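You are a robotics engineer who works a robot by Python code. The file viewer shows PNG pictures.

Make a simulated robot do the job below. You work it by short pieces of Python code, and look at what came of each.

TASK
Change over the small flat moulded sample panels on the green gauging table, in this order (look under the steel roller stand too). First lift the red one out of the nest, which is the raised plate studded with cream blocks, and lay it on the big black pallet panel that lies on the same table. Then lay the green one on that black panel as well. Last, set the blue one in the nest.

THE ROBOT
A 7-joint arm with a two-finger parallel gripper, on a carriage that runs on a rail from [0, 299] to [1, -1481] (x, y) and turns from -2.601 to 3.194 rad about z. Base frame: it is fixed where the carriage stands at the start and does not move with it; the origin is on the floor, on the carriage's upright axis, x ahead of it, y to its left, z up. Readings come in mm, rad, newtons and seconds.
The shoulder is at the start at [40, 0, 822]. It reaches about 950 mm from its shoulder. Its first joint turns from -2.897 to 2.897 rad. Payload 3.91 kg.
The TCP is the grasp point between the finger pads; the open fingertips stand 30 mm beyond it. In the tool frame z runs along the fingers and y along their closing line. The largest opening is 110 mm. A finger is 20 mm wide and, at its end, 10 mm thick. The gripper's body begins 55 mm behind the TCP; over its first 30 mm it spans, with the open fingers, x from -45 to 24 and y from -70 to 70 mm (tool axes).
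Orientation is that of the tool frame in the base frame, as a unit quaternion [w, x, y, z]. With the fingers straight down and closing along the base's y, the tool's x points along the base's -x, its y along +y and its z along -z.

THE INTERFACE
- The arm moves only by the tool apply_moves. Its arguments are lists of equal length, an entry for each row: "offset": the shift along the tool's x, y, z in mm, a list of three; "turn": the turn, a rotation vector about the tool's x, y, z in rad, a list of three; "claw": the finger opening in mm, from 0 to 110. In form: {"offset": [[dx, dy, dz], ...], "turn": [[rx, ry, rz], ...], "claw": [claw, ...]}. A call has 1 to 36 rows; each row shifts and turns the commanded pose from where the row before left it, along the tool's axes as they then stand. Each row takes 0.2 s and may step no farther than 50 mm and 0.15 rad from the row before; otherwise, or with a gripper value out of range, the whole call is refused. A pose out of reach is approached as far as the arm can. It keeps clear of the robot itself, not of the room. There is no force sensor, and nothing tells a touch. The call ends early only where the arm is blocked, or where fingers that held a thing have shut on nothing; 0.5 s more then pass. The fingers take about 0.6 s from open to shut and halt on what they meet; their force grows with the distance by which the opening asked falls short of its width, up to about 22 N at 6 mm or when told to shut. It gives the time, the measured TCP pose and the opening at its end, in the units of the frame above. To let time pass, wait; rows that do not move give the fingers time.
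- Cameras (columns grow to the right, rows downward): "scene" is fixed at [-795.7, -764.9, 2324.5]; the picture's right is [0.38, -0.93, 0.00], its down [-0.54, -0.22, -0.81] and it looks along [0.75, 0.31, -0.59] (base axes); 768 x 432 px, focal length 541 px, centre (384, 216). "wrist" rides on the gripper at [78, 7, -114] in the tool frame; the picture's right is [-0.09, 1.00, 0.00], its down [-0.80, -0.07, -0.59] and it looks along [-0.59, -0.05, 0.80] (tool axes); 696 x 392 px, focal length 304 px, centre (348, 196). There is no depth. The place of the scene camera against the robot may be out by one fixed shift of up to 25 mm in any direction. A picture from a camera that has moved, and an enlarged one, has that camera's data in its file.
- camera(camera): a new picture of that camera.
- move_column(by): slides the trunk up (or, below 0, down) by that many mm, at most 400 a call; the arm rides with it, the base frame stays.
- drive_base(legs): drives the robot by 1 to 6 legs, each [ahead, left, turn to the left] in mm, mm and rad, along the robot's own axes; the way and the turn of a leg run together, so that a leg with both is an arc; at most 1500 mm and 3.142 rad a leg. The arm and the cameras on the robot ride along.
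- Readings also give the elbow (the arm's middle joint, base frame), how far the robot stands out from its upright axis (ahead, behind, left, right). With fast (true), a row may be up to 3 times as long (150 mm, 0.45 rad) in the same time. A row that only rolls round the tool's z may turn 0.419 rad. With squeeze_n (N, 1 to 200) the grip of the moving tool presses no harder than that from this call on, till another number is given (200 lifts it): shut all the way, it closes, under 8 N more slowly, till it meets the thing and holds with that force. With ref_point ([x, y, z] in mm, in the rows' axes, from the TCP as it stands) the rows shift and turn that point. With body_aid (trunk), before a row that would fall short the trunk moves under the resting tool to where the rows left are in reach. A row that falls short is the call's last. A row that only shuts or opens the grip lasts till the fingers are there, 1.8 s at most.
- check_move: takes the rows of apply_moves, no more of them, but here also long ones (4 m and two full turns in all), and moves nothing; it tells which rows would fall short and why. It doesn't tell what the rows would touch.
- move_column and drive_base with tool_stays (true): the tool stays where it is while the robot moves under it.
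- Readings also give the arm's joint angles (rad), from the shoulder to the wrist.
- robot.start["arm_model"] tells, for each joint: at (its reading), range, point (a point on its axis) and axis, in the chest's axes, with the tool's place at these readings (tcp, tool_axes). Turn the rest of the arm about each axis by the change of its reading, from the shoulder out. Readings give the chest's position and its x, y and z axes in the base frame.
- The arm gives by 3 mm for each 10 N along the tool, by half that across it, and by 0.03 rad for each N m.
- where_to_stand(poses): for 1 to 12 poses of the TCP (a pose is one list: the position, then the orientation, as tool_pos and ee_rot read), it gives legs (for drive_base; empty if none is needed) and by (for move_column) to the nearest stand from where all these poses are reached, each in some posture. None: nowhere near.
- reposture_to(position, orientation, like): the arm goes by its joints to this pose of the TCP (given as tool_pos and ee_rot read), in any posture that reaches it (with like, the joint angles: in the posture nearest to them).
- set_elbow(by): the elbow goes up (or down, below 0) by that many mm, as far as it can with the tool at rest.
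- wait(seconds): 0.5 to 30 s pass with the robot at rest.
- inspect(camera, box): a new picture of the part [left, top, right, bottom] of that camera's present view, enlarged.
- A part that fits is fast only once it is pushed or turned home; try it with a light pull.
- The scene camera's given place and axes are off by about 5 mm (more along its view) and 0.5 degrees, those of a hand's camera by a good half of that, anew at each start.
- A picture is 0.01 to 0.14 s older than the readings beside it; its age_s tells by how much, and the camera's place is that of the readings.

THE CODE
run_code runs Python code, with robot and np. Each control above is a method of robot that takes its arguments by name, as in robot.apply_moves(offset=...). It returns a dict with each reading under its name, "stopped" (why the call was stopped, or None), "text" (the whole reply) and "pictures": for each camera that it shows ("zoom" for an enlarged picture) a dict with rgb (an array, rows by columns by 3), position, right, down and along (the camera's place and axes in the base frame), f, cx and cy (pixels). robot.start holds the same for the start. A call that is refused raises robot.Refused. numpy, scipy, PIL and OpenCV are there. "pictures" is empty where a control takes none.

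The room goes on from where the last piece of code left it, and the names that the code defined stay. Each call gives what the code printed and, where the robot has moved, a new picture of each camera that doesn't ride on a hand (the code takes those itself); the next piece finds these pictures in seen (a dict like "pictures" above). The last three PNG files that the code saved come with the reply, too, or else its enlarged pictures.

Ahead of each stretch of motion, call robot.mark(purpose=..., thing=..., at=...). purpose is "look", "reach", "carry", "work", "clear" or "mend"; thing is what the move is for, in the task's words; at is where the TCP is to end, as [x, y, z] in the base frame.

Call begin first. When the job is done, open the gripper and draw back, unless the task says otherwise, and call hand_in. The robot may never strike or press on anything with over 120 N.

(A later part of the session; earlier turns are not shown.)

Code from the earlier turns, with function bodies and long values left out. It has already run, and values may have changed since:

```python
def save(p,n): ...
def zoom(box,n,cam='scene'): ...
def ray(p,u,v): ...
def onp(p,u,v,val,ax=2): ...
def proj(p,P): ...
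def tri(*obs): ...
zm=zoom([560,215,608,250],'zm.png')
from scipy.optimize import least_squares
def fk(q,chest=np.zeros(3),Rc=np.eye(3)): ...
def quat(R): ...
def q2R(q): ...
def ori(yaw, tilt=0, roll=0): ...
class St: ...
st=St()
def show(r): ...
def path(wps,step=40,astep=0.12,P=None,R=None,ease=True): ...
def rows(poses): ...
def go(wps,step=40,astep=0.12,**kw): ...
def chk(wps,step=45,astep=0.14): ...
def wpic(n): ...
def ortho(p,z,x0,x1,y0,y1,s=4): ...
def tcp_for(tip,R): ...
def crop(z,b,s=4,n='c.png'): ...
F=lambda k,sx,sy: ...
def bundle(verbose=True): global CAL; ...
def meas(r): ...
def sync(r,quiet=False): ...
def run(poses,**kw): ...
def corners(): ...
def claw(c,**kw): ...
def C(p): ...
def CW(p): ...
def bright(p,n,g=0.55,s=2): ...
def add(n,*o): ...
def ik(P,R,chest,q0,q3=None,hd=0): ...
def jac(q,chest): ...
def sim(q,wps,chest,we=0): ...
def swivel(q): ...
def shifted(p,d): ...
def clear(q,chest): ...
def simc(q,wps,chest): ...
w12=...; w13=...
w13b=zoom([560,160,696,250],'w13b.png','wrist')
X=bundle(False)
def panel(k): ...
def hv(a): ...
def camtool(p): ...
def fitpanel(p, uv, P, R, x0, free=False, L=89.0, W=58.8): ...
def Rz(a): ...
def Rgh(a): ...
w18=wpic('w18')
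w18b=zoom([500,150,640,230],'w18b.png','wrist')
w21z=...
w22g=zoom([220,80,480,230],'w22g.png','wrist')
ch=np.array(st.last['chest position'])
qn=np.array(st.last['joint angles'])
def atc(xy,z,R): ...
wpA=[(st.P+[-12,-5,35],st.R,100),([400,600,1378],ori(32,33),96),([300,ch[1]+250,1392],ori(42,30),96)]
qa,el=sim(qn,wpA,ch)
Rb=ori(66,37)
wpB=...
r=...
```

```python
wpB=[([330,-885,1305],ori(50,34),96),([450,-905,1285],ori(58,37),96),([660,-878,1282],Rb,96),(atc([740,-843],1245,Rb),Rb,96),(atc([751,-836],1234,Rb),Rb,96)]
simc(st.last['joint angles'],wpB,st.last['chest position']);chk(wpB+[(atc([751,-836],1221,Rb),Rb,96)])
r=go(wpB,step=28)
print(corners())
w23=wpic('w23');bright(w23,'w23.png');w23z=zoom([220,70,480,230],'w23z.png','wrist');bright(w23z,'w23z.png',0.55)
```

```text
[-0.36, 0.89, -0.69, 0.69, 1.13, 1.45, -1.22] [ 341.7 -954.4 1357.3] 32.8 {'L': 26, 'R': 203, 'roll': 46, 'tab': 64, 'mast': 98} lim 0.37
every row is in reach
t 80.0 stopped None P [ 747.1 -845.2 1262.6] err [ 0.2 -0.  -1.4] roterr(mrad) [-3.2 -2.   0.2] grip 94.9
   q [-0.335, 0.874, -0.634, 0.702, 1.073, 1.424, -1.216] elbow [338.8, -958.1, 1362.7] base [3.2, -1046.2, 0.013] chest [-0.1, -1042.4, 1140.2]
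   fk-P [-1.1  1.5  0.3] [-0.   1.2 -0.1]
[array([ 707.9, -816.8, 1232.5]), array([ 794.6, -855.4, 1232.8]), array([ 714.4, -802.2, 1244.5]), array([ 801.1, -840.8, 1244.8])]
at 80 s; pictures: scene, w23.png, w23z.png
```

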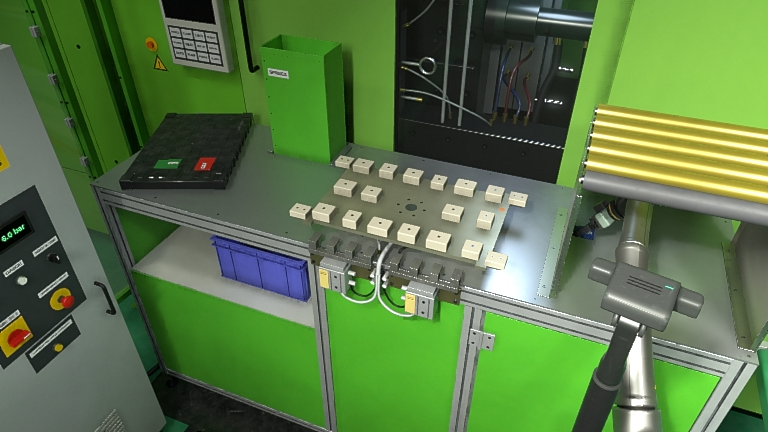

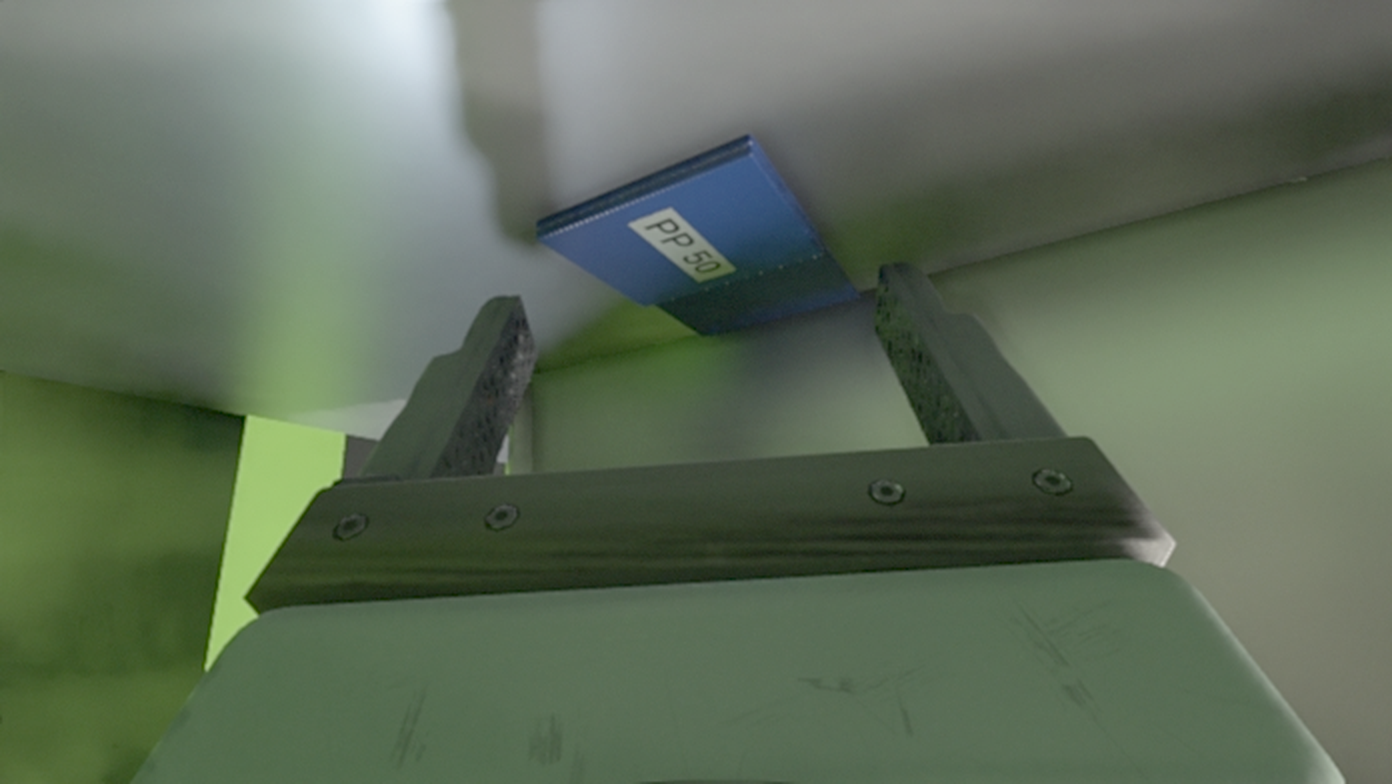

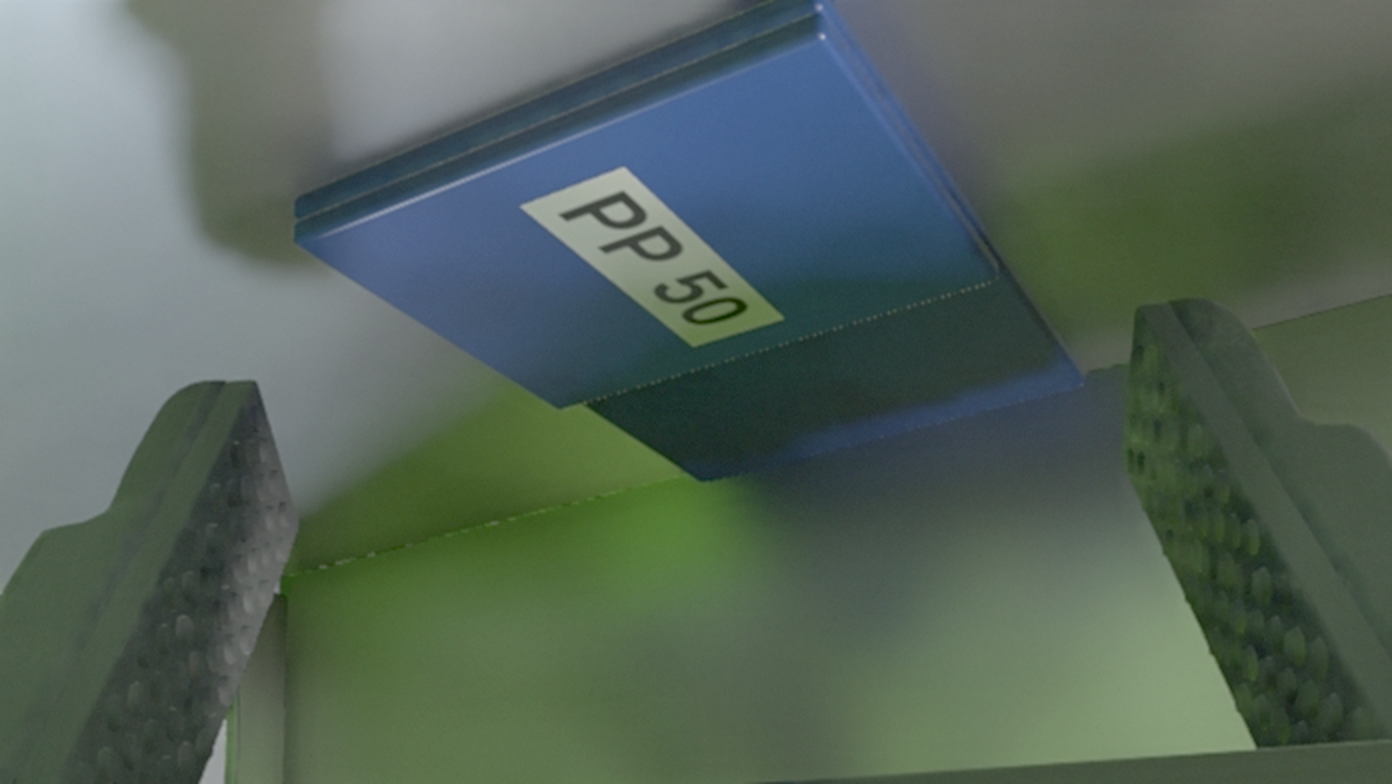

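```python
xb=fitpanel(w23z,np.array([(700,482),(1085,385),(823,37),(295,243),(1000,278),(561,409)])/2,st.P,st.R,[750,-820,1220,90])
ff=xb[:3]+(29.5+11)*hv(xb[3]-90)-30*hv(xb[3])   # far finger's corner
c0=ff+47.5*hv(156);print(ff,c0,c0+47.5*hv(156))
zc_=xb[2]+1.8
end=atc(c0[:2]+[-41,-15],zc_,Rb)
robot.mark(purpose='work',thing='blue sample panel',at=end.tolist())
r=go([(atc(c0[:2],zc_,Rb),Rb),(atc(c0[:2]+[-12,0],zc_,Rb),Rb),(end,Rb)],step=6)
print(corners())
w24z=zoom([210,60,490,230],'w24z.png','wrist');bright(w24z,'w24z.png',0.55)
```

```text
fit [ 751.1 -820.9 1219.5   90.7] rms 0.82
[ 792.  -850.5 1219.5] [ 748.6 -831.1 1219.5] [ 705.2 -811.8 1219.5]
t 82.7 stopped None P [ 703.9 -853.5 1253.7] err [0.4 1.8 2.4] roterr(mrad) [ 7.7 -0.2  1.6] grip 94.9
   q [-0.459, 0.716, -0.691, 1.065, 1.072, 1.333, -1.377] elbow [294.1, -939.2, 1410.0] base [3.2, -1046.2, 0.013] chest [-0.2, -1042.3, 1140.4]
   fk-P [-0.8 -0.4 -2.4] [-2.5  1.1 -0.5]
[array([ 664.6, -824.8, 1223.9]), array([ 751.4, -863.3, 1223.7]), array([ 671.1, -810.3, 1236.1]), array([ 757.8, -848.8, 1235.8])]
at 83 s; pictures: scene, w24z.png
```

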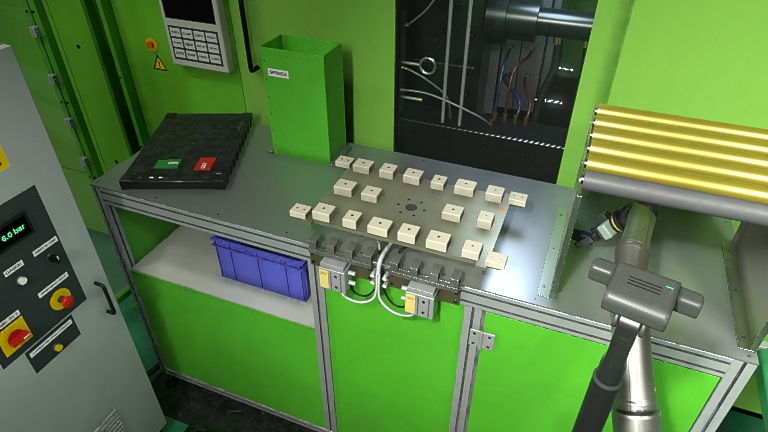

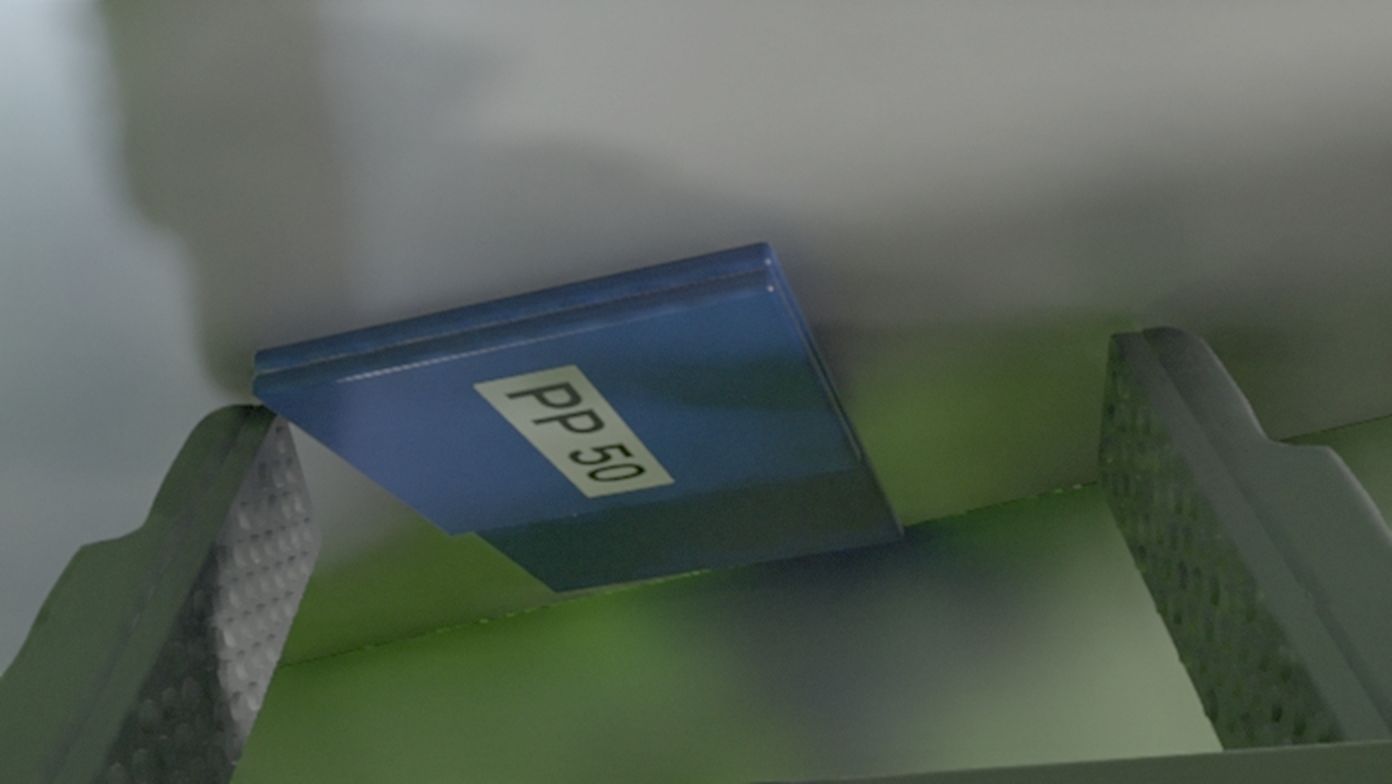

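```python
uv=np.array([(556,592),(906,539),(772,290),(253,396),(863,468),(450,536)])/2
xb=fitpanel(w24z,uv,st.P,st.R,[730,-820,1220,80]);fitpanel(w24z,uv,st.P,st.R,[730,-820,1220,80],True)
cg=xb[:3]-8*hv(xb[3])
for t in(28,32,35):
    Rb2=ori(xb[3],t);Gb=atc(cg[:2],xb[2]+1.0,Rb2)
    now=(st.P+st.R@[10,0,30]);mid=cg-hv(xb[3])*((cg-now)@hv(xb[3]))*0.6
    Rm=ori((66+2*xb[3])/3,(37+t)/2)
    wpC=[(atc(mid[:2],xb[2]+2.5,Rm),Rm,95),(Gb,Rb2,84)]
    print(t,np.linalg.norm(Gb-205*Rb2[:,2]-[40,-1042,1140.4]));chk(wpC);simc(st.last['joint angles'],wpC,st.last['chest position'])
```

```text
fit [ 727.2 -823.1 1222.1   79.1] rms 0.85
fit [ 726.9 -823.5 1222.2   79.1    0.3    0.2] rms 0.64
28 737.1766620698378
every row is in reach
[-0.32, 0.97, -0.65, 0.47, 1.02, 1.65, -1.28] [ 361.6 -961.2 1329.4] 33.3 {'L': 22, 'R': 243, 'roll': 88, 'tab': 36, 'mast': 310} lim 0.36
32 729.6292238777053
every row is in reach
[-0.33, 0.93, -0.64, 0.59, 1.05, 1.6, -1.35] [ 351.6 -959.  1344.6] 31.1 {'L': 29, 'R': 242, 'roll': 93, 'tab': 51, 'mast': 309} lim 0.41
35 724.0131091567829
every row is in reach
[-0.33, 0.9, -0.62, 0.66, 1.08, 1.56, -1.39] [ 346.2 -959.7 1352.8] 29.6 {'L': 34, 'R': 241, 'roll': 93, 'tab': 54, 'mast': 308} lim 0.44
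at 83 s; pictures: scene
```

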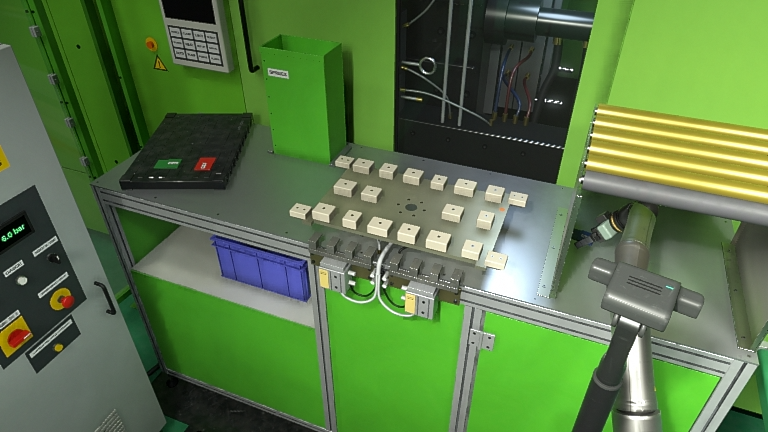

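```python
robot.mark(purpose='reach',thing='blue sample panel',at=Gb.tolist())
r=go(wpC,step=8,astep=0.05)
print(corners())
w25z=zoom([210,60,490,230],'w25z.png','wrist');bright(w25z,'w25z.png',0.55)
```

```text
t 84.4 stopped None P [ 722.8 -842.3 1252.4] err [-1.1 -2.5 -1. ] roterr(mrad) [-7.6  2.1 -1.9] grip 83.9
   q [-0.321, 0.892, -0.616, 0.681, 1.065, 1.559, -1.396] elbow [346.9, -960.2, 1356.2] base [3.2, -1046.2, 0.013] chest [0.1, -1042.4, 1140.4]
   fk-P [ 0.   0.6 -1.1] [1.2 0.7 2.2]
[array([ 683.3, -825.6, 1222. ]), array([ 765.6, -841.7, 1222. ]), array([ 686.5, -809.5, 1233.4]), array([ 768.8, -825.5, 1233.3])]
at 84 s; pictures: scene, w25z.png
```

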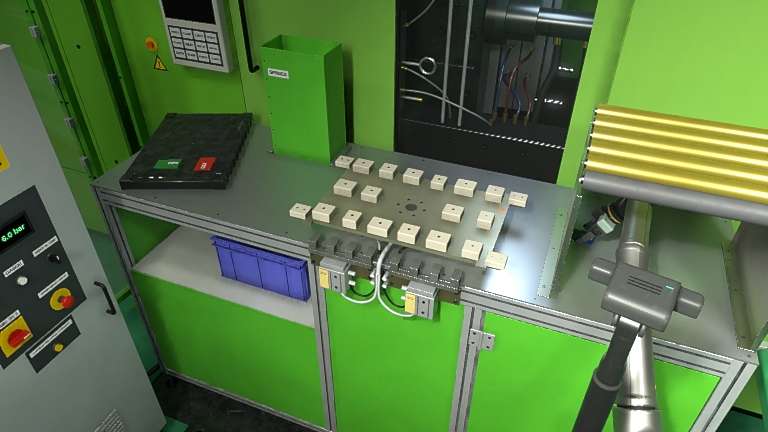

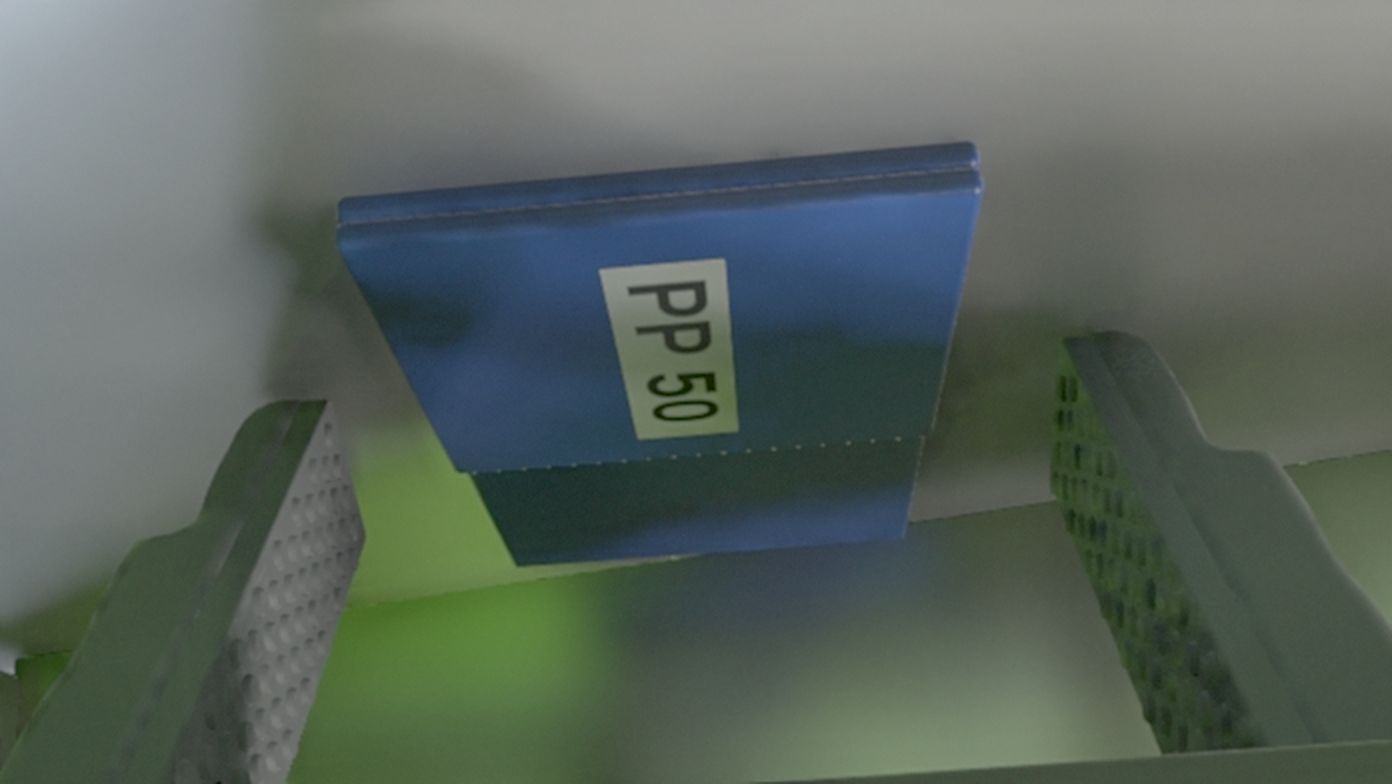

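```python
uv=np.array([(517,566),(906,539),(982,192),(338,249),(930,435),(456,472)])/2
xb=fitpanel(w25z,uv,st.P,st.R,[730,-820,1220,80])
gap=(st.P+st.R@[9.6,0,30.5])[2]-xb[2];print(gap,st.R.T@(xb[:3]-st.P))
if gap<2.0:
    r=claw(0)
    w26z=zoom([210,60,490,230],'w26z.png','wrist');bright(w26z,'w26z.png',0.55)
    heldb=dict(P=st.P.copy(),R=st.R.copy(),z=xb[2],a=xb[3])
    def Rbh(a): return Rz(a-heldb['a'])@heldb['R']
    wpD=[(st.P+[-4,-14,9],Rbh(79)),([660,-890,1277],Rbh(74)),([520,-910,1283],Rbh(64))]
    wpE=[([400,-910,1290],Rbh(57)),([310,-885,1320],Rbh(52)),([290,-810,1392],Rbh(48))]
    q_=simc(st.last['joint angles'],wpD+wpE,st.last['chest position'])
    for yb in(-500,-440):
        print(sim(q_,[([480,-300,1385],Rbh(48)),([560,-300,1331],Rbh(48))],[0,yb,1140.4]))
```

```text
fit [ 727.2 -824.2 1220.5   78.9] rms 1.13
1.2933025462675687 [ 2.8 -0.9 36.8]
t 85.3 stopped None P [ 722.6 -842.1 1252.5] err [-0.2  0.2  0.1] roterr(mrad) [0. 0. 0.] grip 59.2
   q [-0.321, 0.894, -0.614, 0.681, 1.065, 1.559, -1.396] elbow [346.9, -960.2, 1356.2] base [3.2, -1046.2, 0.013] chest [-0.1, -1042.3, 1140.4]
   fk-P [ 0.   1.4 -2.5] [2.  2.9 3.6]
[-0.67, -0.45, 0.02, 1.95, 0.11, 1.04, -0.17] [  -63.  -1123.3  1499.2] 0.9 {'L': 47, 'R': 201, 'roll': 43, 'tab': 64, 'mast': 120} lim 0.37
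([-0.58, 0.16, -0.39, 1.55, 0.48, 0.98, -0.8], array([ 127.8, -459. , 1509.8]))
([-0.61, 0.14, -0.56, 1.59, 0.56, 1.04, -0.96], array([ 121.2, -407.3, 1512.2]))
at 85 s; pictures: scene, w26z.png
```

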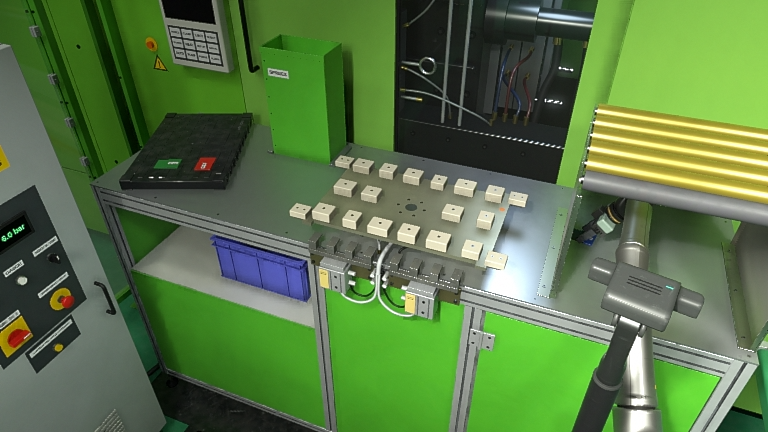

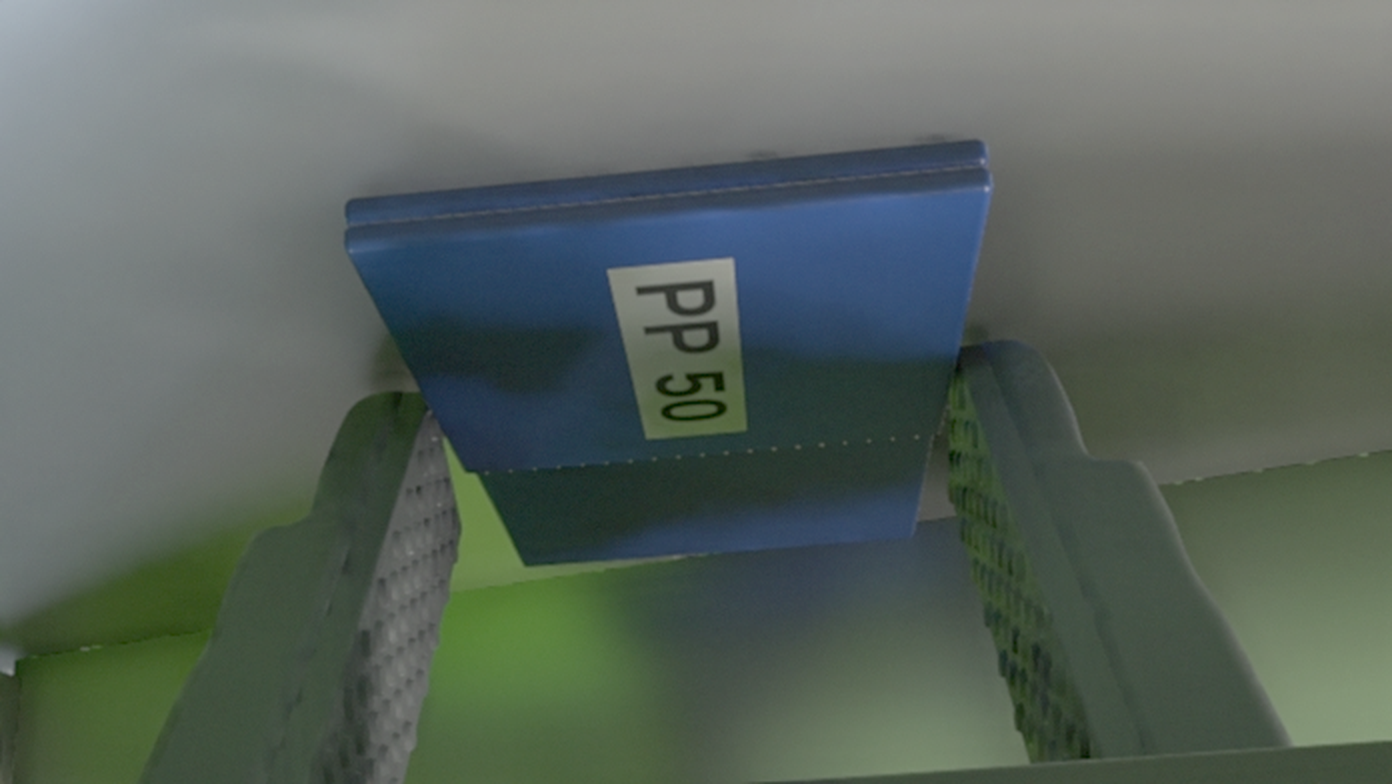

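```python
robot.mark(purpose='carry',thing='blue sample panel',at=[556,-302,1331])
r=go(wpD,step=22)
w27z=zoom([210,60,490,230],'w27z.png','wrist');bright(w27z,'w27z.png',0.55,s=1)
zn2=zoom([385,190,440,225],'zn2.png')
```

```text
t 88.2 stopped None P [ 520.6 -907.6 1283.9] err [0.6 2.4 0.9] roterr(mrad) [0.2 4.9 7.7] grip 59.2
   q [-0.761, 0.138, -0.78, 1.754, 0.721, 1.108, -1.384] elbow [114.7, -1007.6, 1515.4] base [3.2, -1046.2, 0.013] chest [-0.2, -1042.9, 1142.4]
   fk-P [ 0.1  0.2 -1.1] [ 1.6 -2.2 -1.9]
at 88 s; pictures: scene, w27z.png, zn2.png
```

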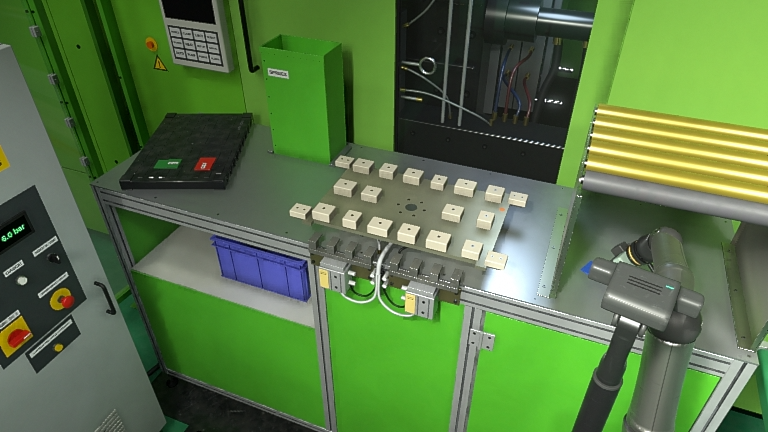

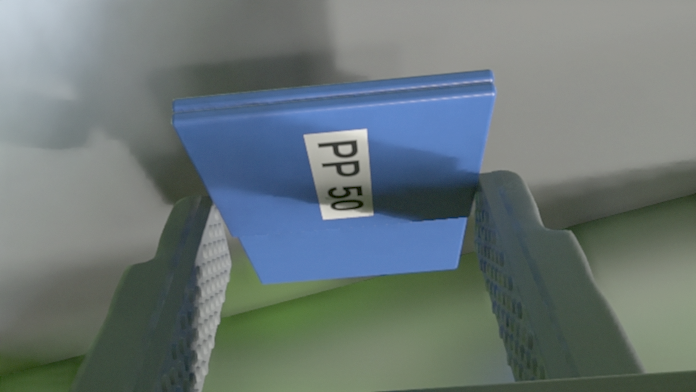

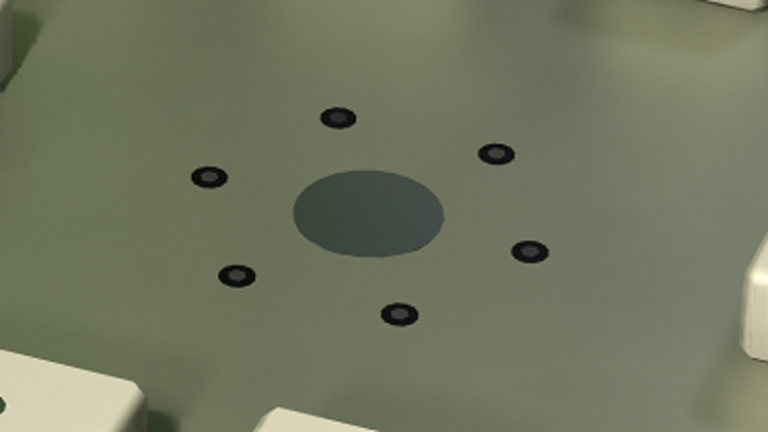

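```python
r=go(wpE,step=28);print(r['stands out'])
if not r['stopped'] and r['grip_width']>55 and r['stands out'][0]<378:
    d=-515-r['chest position'][1]
    r=robot.drive_base(legs=[[d*0.013,d,0]]);sync(r)
    if r['stopped']: print(r['text'])
    elif abs(r['chest position'][1]+515)<40:
        Rn=Rbh(48);Gn=np.r_[(np.array([568,-290,0])-18*hv(48))[:2],heldb['P'][2]-heldb['z']+1299.1]
        robot.mark(purpose='carry',thing='blue sample panel',at=Gn.tolist())
        r=go([([480,Gn[1],1388],Rn),([535,Gn[1],1378],Rn),(Gn+[0,0,12],Rn)],step=28)
        w28=wpic('w28');bright(w28,'w28.png',0.8)
```

```text
t 91.1 stopped None P [ 290.5 -811.9 1391.6] err [ 0.5 -1.9 -0.4] roterr(mrad) [  2.1  -1.8 -12.7] grip 59.2
   q [-0.63, -0.456, 0.033, 1.962, 0.117, 1.037, -0.178] elbow [-67.8, -1119.6, 1501.0] base [3.2, -1046.2, 0.013] chest [-0.2, -1041.9, 1140.0]
   fk-P [-0.8  0.8 -1.3] [ 0.5 -0.   1.3]
[339.0, 209.0, 1553.0, 650.0]
t 94.4 stopped None P [ 288.9 -282.9 1391.2] err [ -1.6 529.   -0.4] roterr(mrad) [-1.3  0.2 11.1] grip 59.2
   q [-0.632, -0.456, 0.031, 1.963, 0.117, 1.035, -0.18] elbow [-68.5, -595.0, 1498.1] base [-4.1, -512.7, 0.022] chest [0.2, -515.4, 1140.9]
   fk-P [-0.3  0.6 -0.2] [ 2.3 -1.4 -0.5]
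t 97.2 stopped None P [ 554.1 -302.8 1341.4] err [-1.9  0.6 -1.7] roterr(mrad) [ 0.8 -1.6 -1.6] grip 59.2
   q [-0.518, 0.148, -0.3, 1.538, 0.442, 0.981, -0.74] elbow [127.3, -476.0, 1512.0] base [-4.1, -512.3, 0.022] chest [0.3, -515.1, 1140.9]
   fk-P [ 0.2 -0.3  0.1] [ 2.1  0.2 -1.1]
at 97 s; pictures: scene, w28.png
```

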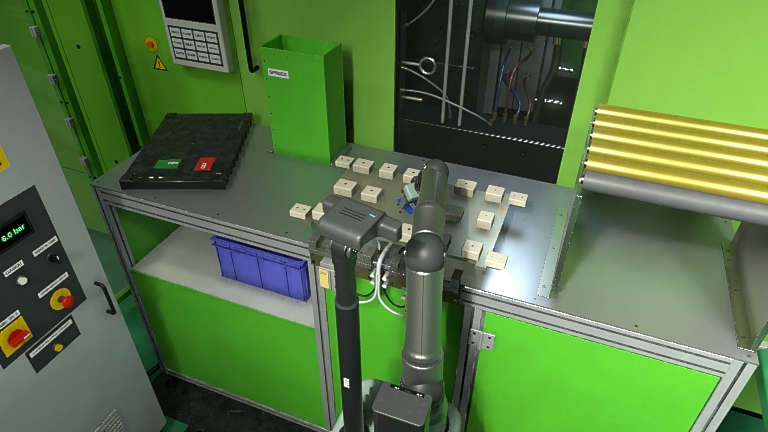

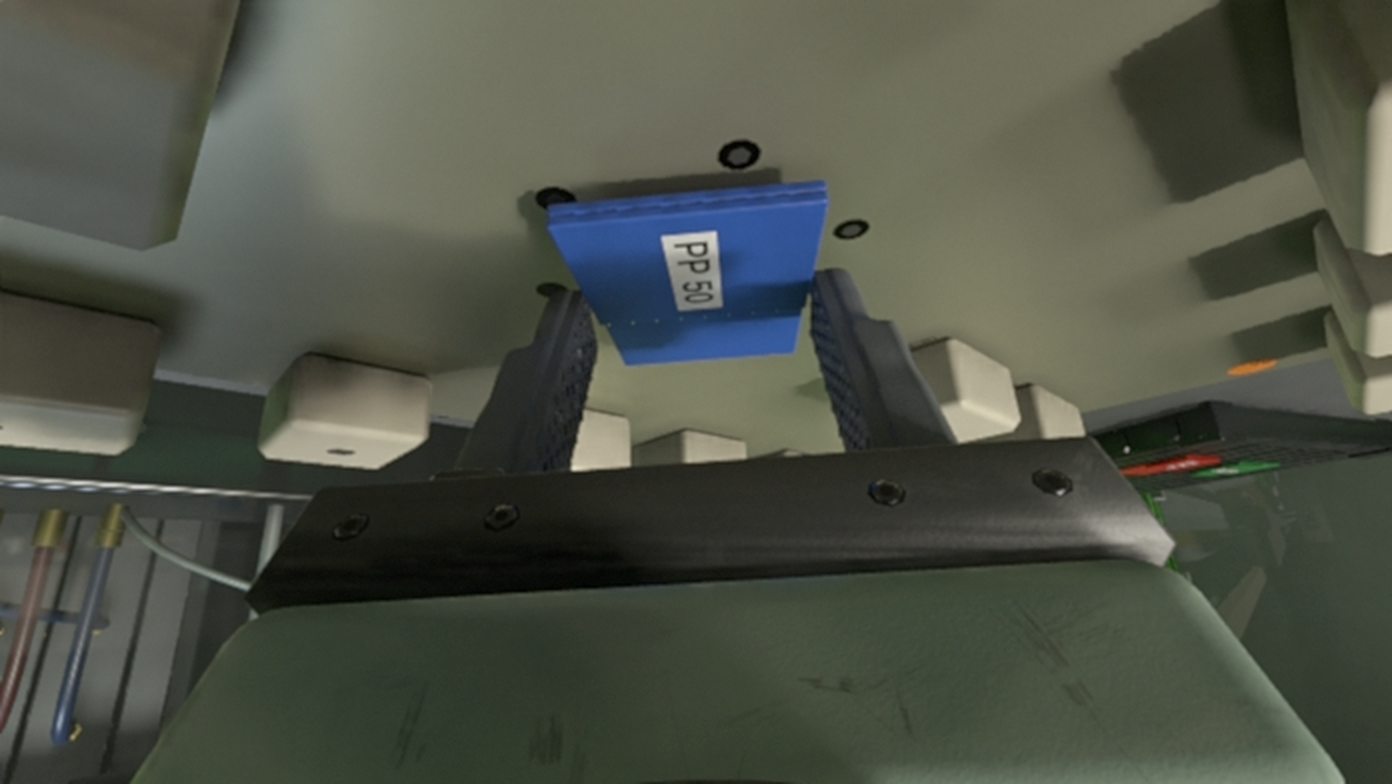

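```python
ct=camtool(w28);M=np.array([X[k] for k in('s6','s1','s5','s4')]);U=np.array([(739,154),(851,229),(556,198),(552,290)])/2
s_=least_squares(lambda d:(proj(ct,(M+d-st.P)@st.R)-U).ravel(),np.zeros(3));print(s_.x,s_.fun)
Gn[2]+=np.clip(s_.x[2],-1.5,1.5)+0.2
r=go([(Gn,Rn)],step=6)
w29z=zoom([210,60,490,230],'w29z.png','wrist')
if not r['stopped']:
    robot.mark(purpose='clear',thing='blue sample panel',at=[310,-285,1400])
    r=claw(84)
    w30z=zoom([210,60,490,230],'w30z.png','wrist')
```

```text
[-0.4  0.7  0. ] [ 0.2 -0.  -0.1 -0.  -0.2  0.3  0.  -0.2]
t 98.0 stopped None P [ 557.2 -303.7 1333. ] err [ 1.2 -0.3  1.7] roterr(mrad) [ 2.6 -0.8 -1.1] grip 59.2
   q [-0.515, 0.155, -0.298, 1.555, 0.452, 0.96, -0.756] elbow [124.6, -475.8, 1512.1] base [-4.1, -512.3, 0.022] chest [0.3, -515.1, 1140.9]
   fk-P [-0.6  1.2 -0.8] [ 0.1 -1.3  0.3]
t 98.6 stopped None P [ 557.2 -303.7 1333.1] err [0.  0.  0.1] roterr(mrad) [0. 0. 0.] grip 84.4
   q [-0.515, 0.155, -0.298, 1.555, 0.452, 0.96, -0.756] elbow [124.6, -475.8, 1512.1] base [-4.1, -512.3, 0.022] chest [0.3, -515.1, 1140.9]
   fk-P [-0.6  1.2 -0.9] [ 0.1 -1.3  0.3]
at 99 s; pictures: scene, w29z.png, w30z.png
```

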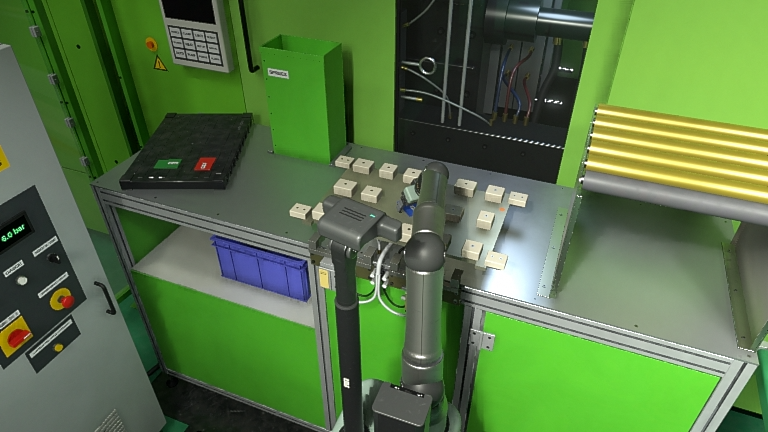

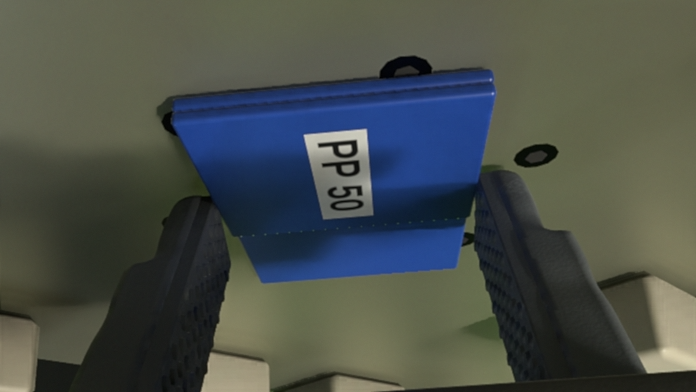

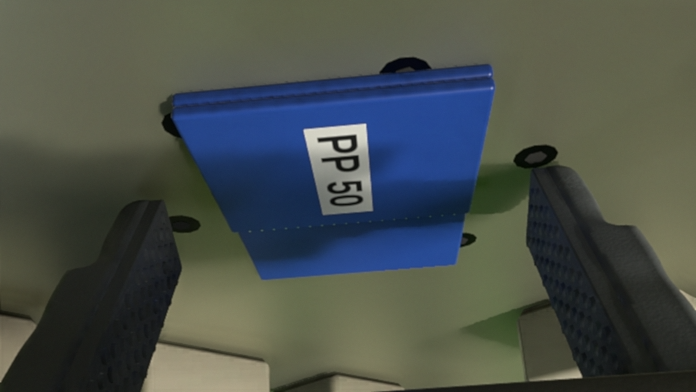

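```python
robot.mark(purpose='clear',thing='blue sample panel',at=[400,-300,1450])
r=go([(st.P+[-12,-10,45],st.R,92),([400,-300,1450],ori(45,30),110)],step=32)
f1=zoom([335,165,485,250],'f1.png');f2=zoom([100,100,270,200],'f2.png');bright(f2,'f2.png',0.7,1);wf=wpic('wf')
print('pallet corner',onp(C(f2),549,347.5,X['pc'][2]))
```

```text
t 100.7 stopped None P [ 401.8 -298.7 1449.9] err [ 1.8  1.3 -0.1] roterr(mrad) [-3.5 -0.9 -2.5] grip 108.8
   q [-0.618, -0.168, -0.147, 1.546, 0.124, 1.258, -0.302] elbow [23.0, -535.0, 1523.0] base [-4.1, -512.3, 0.022] chest [0.5, -515.0, 1140.9]
   fk-P [ 0.1 -1.9 -0.2] [ 1.7 -2.2 -1.7]
pallet corner [ 522.1  418.3 1258.4]
at 101 s; pictures: scene, f1.png, f2.png, wf.png
```

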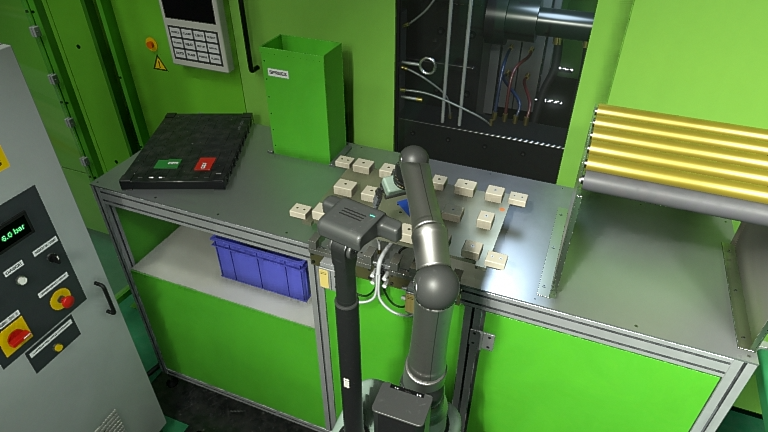

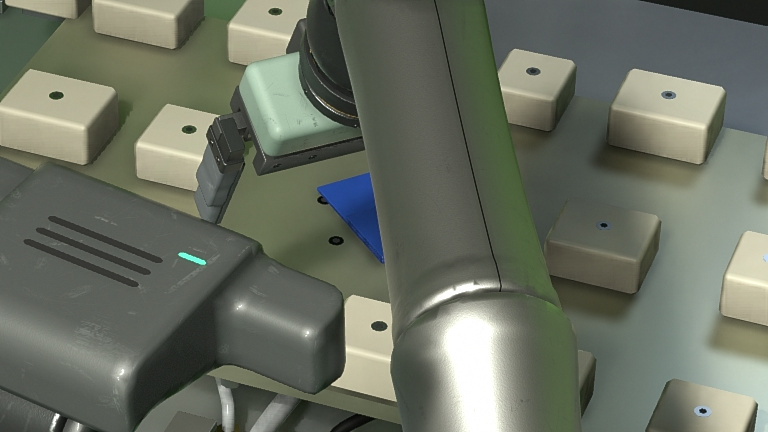

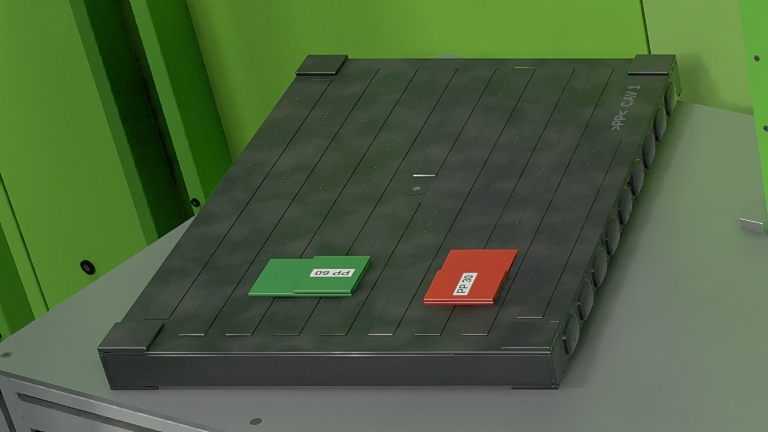

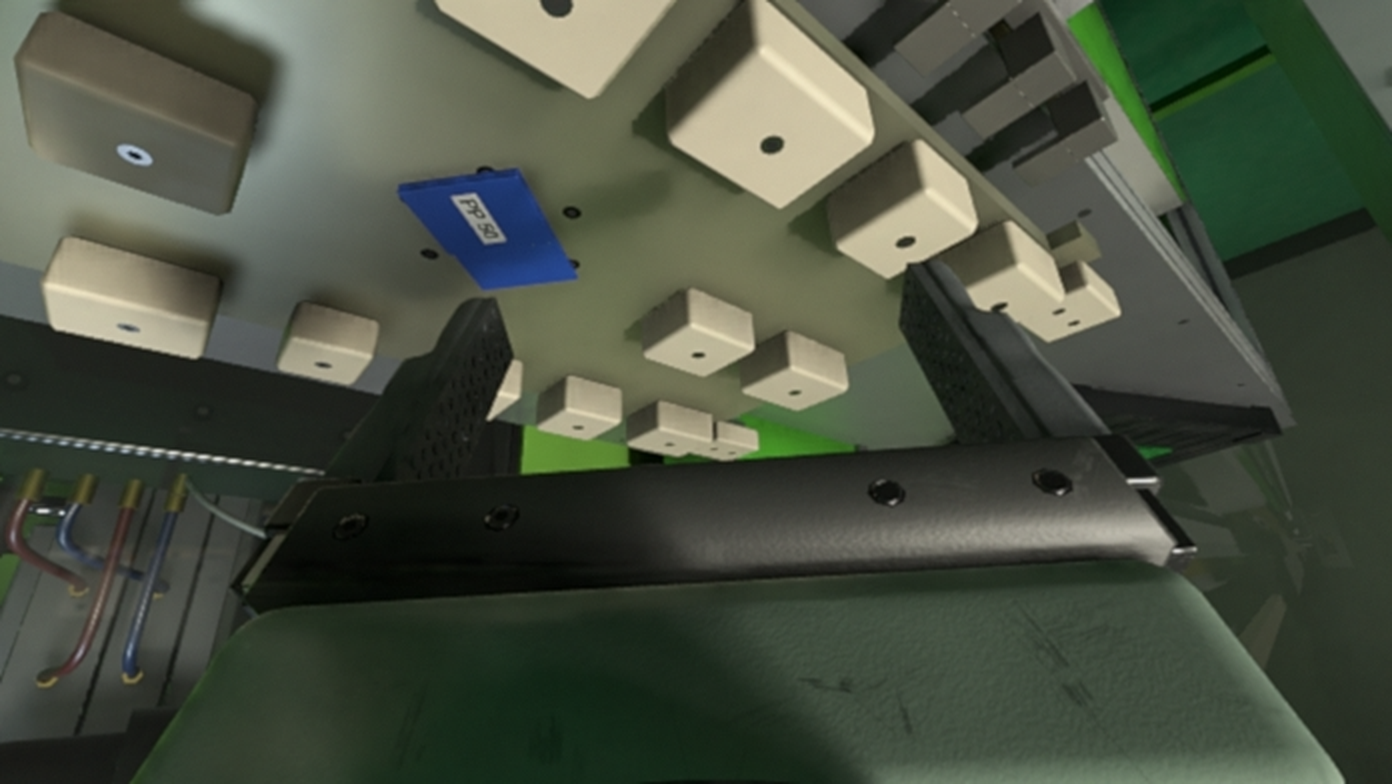

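Request:
hand_in()

```text
Handed in.
```

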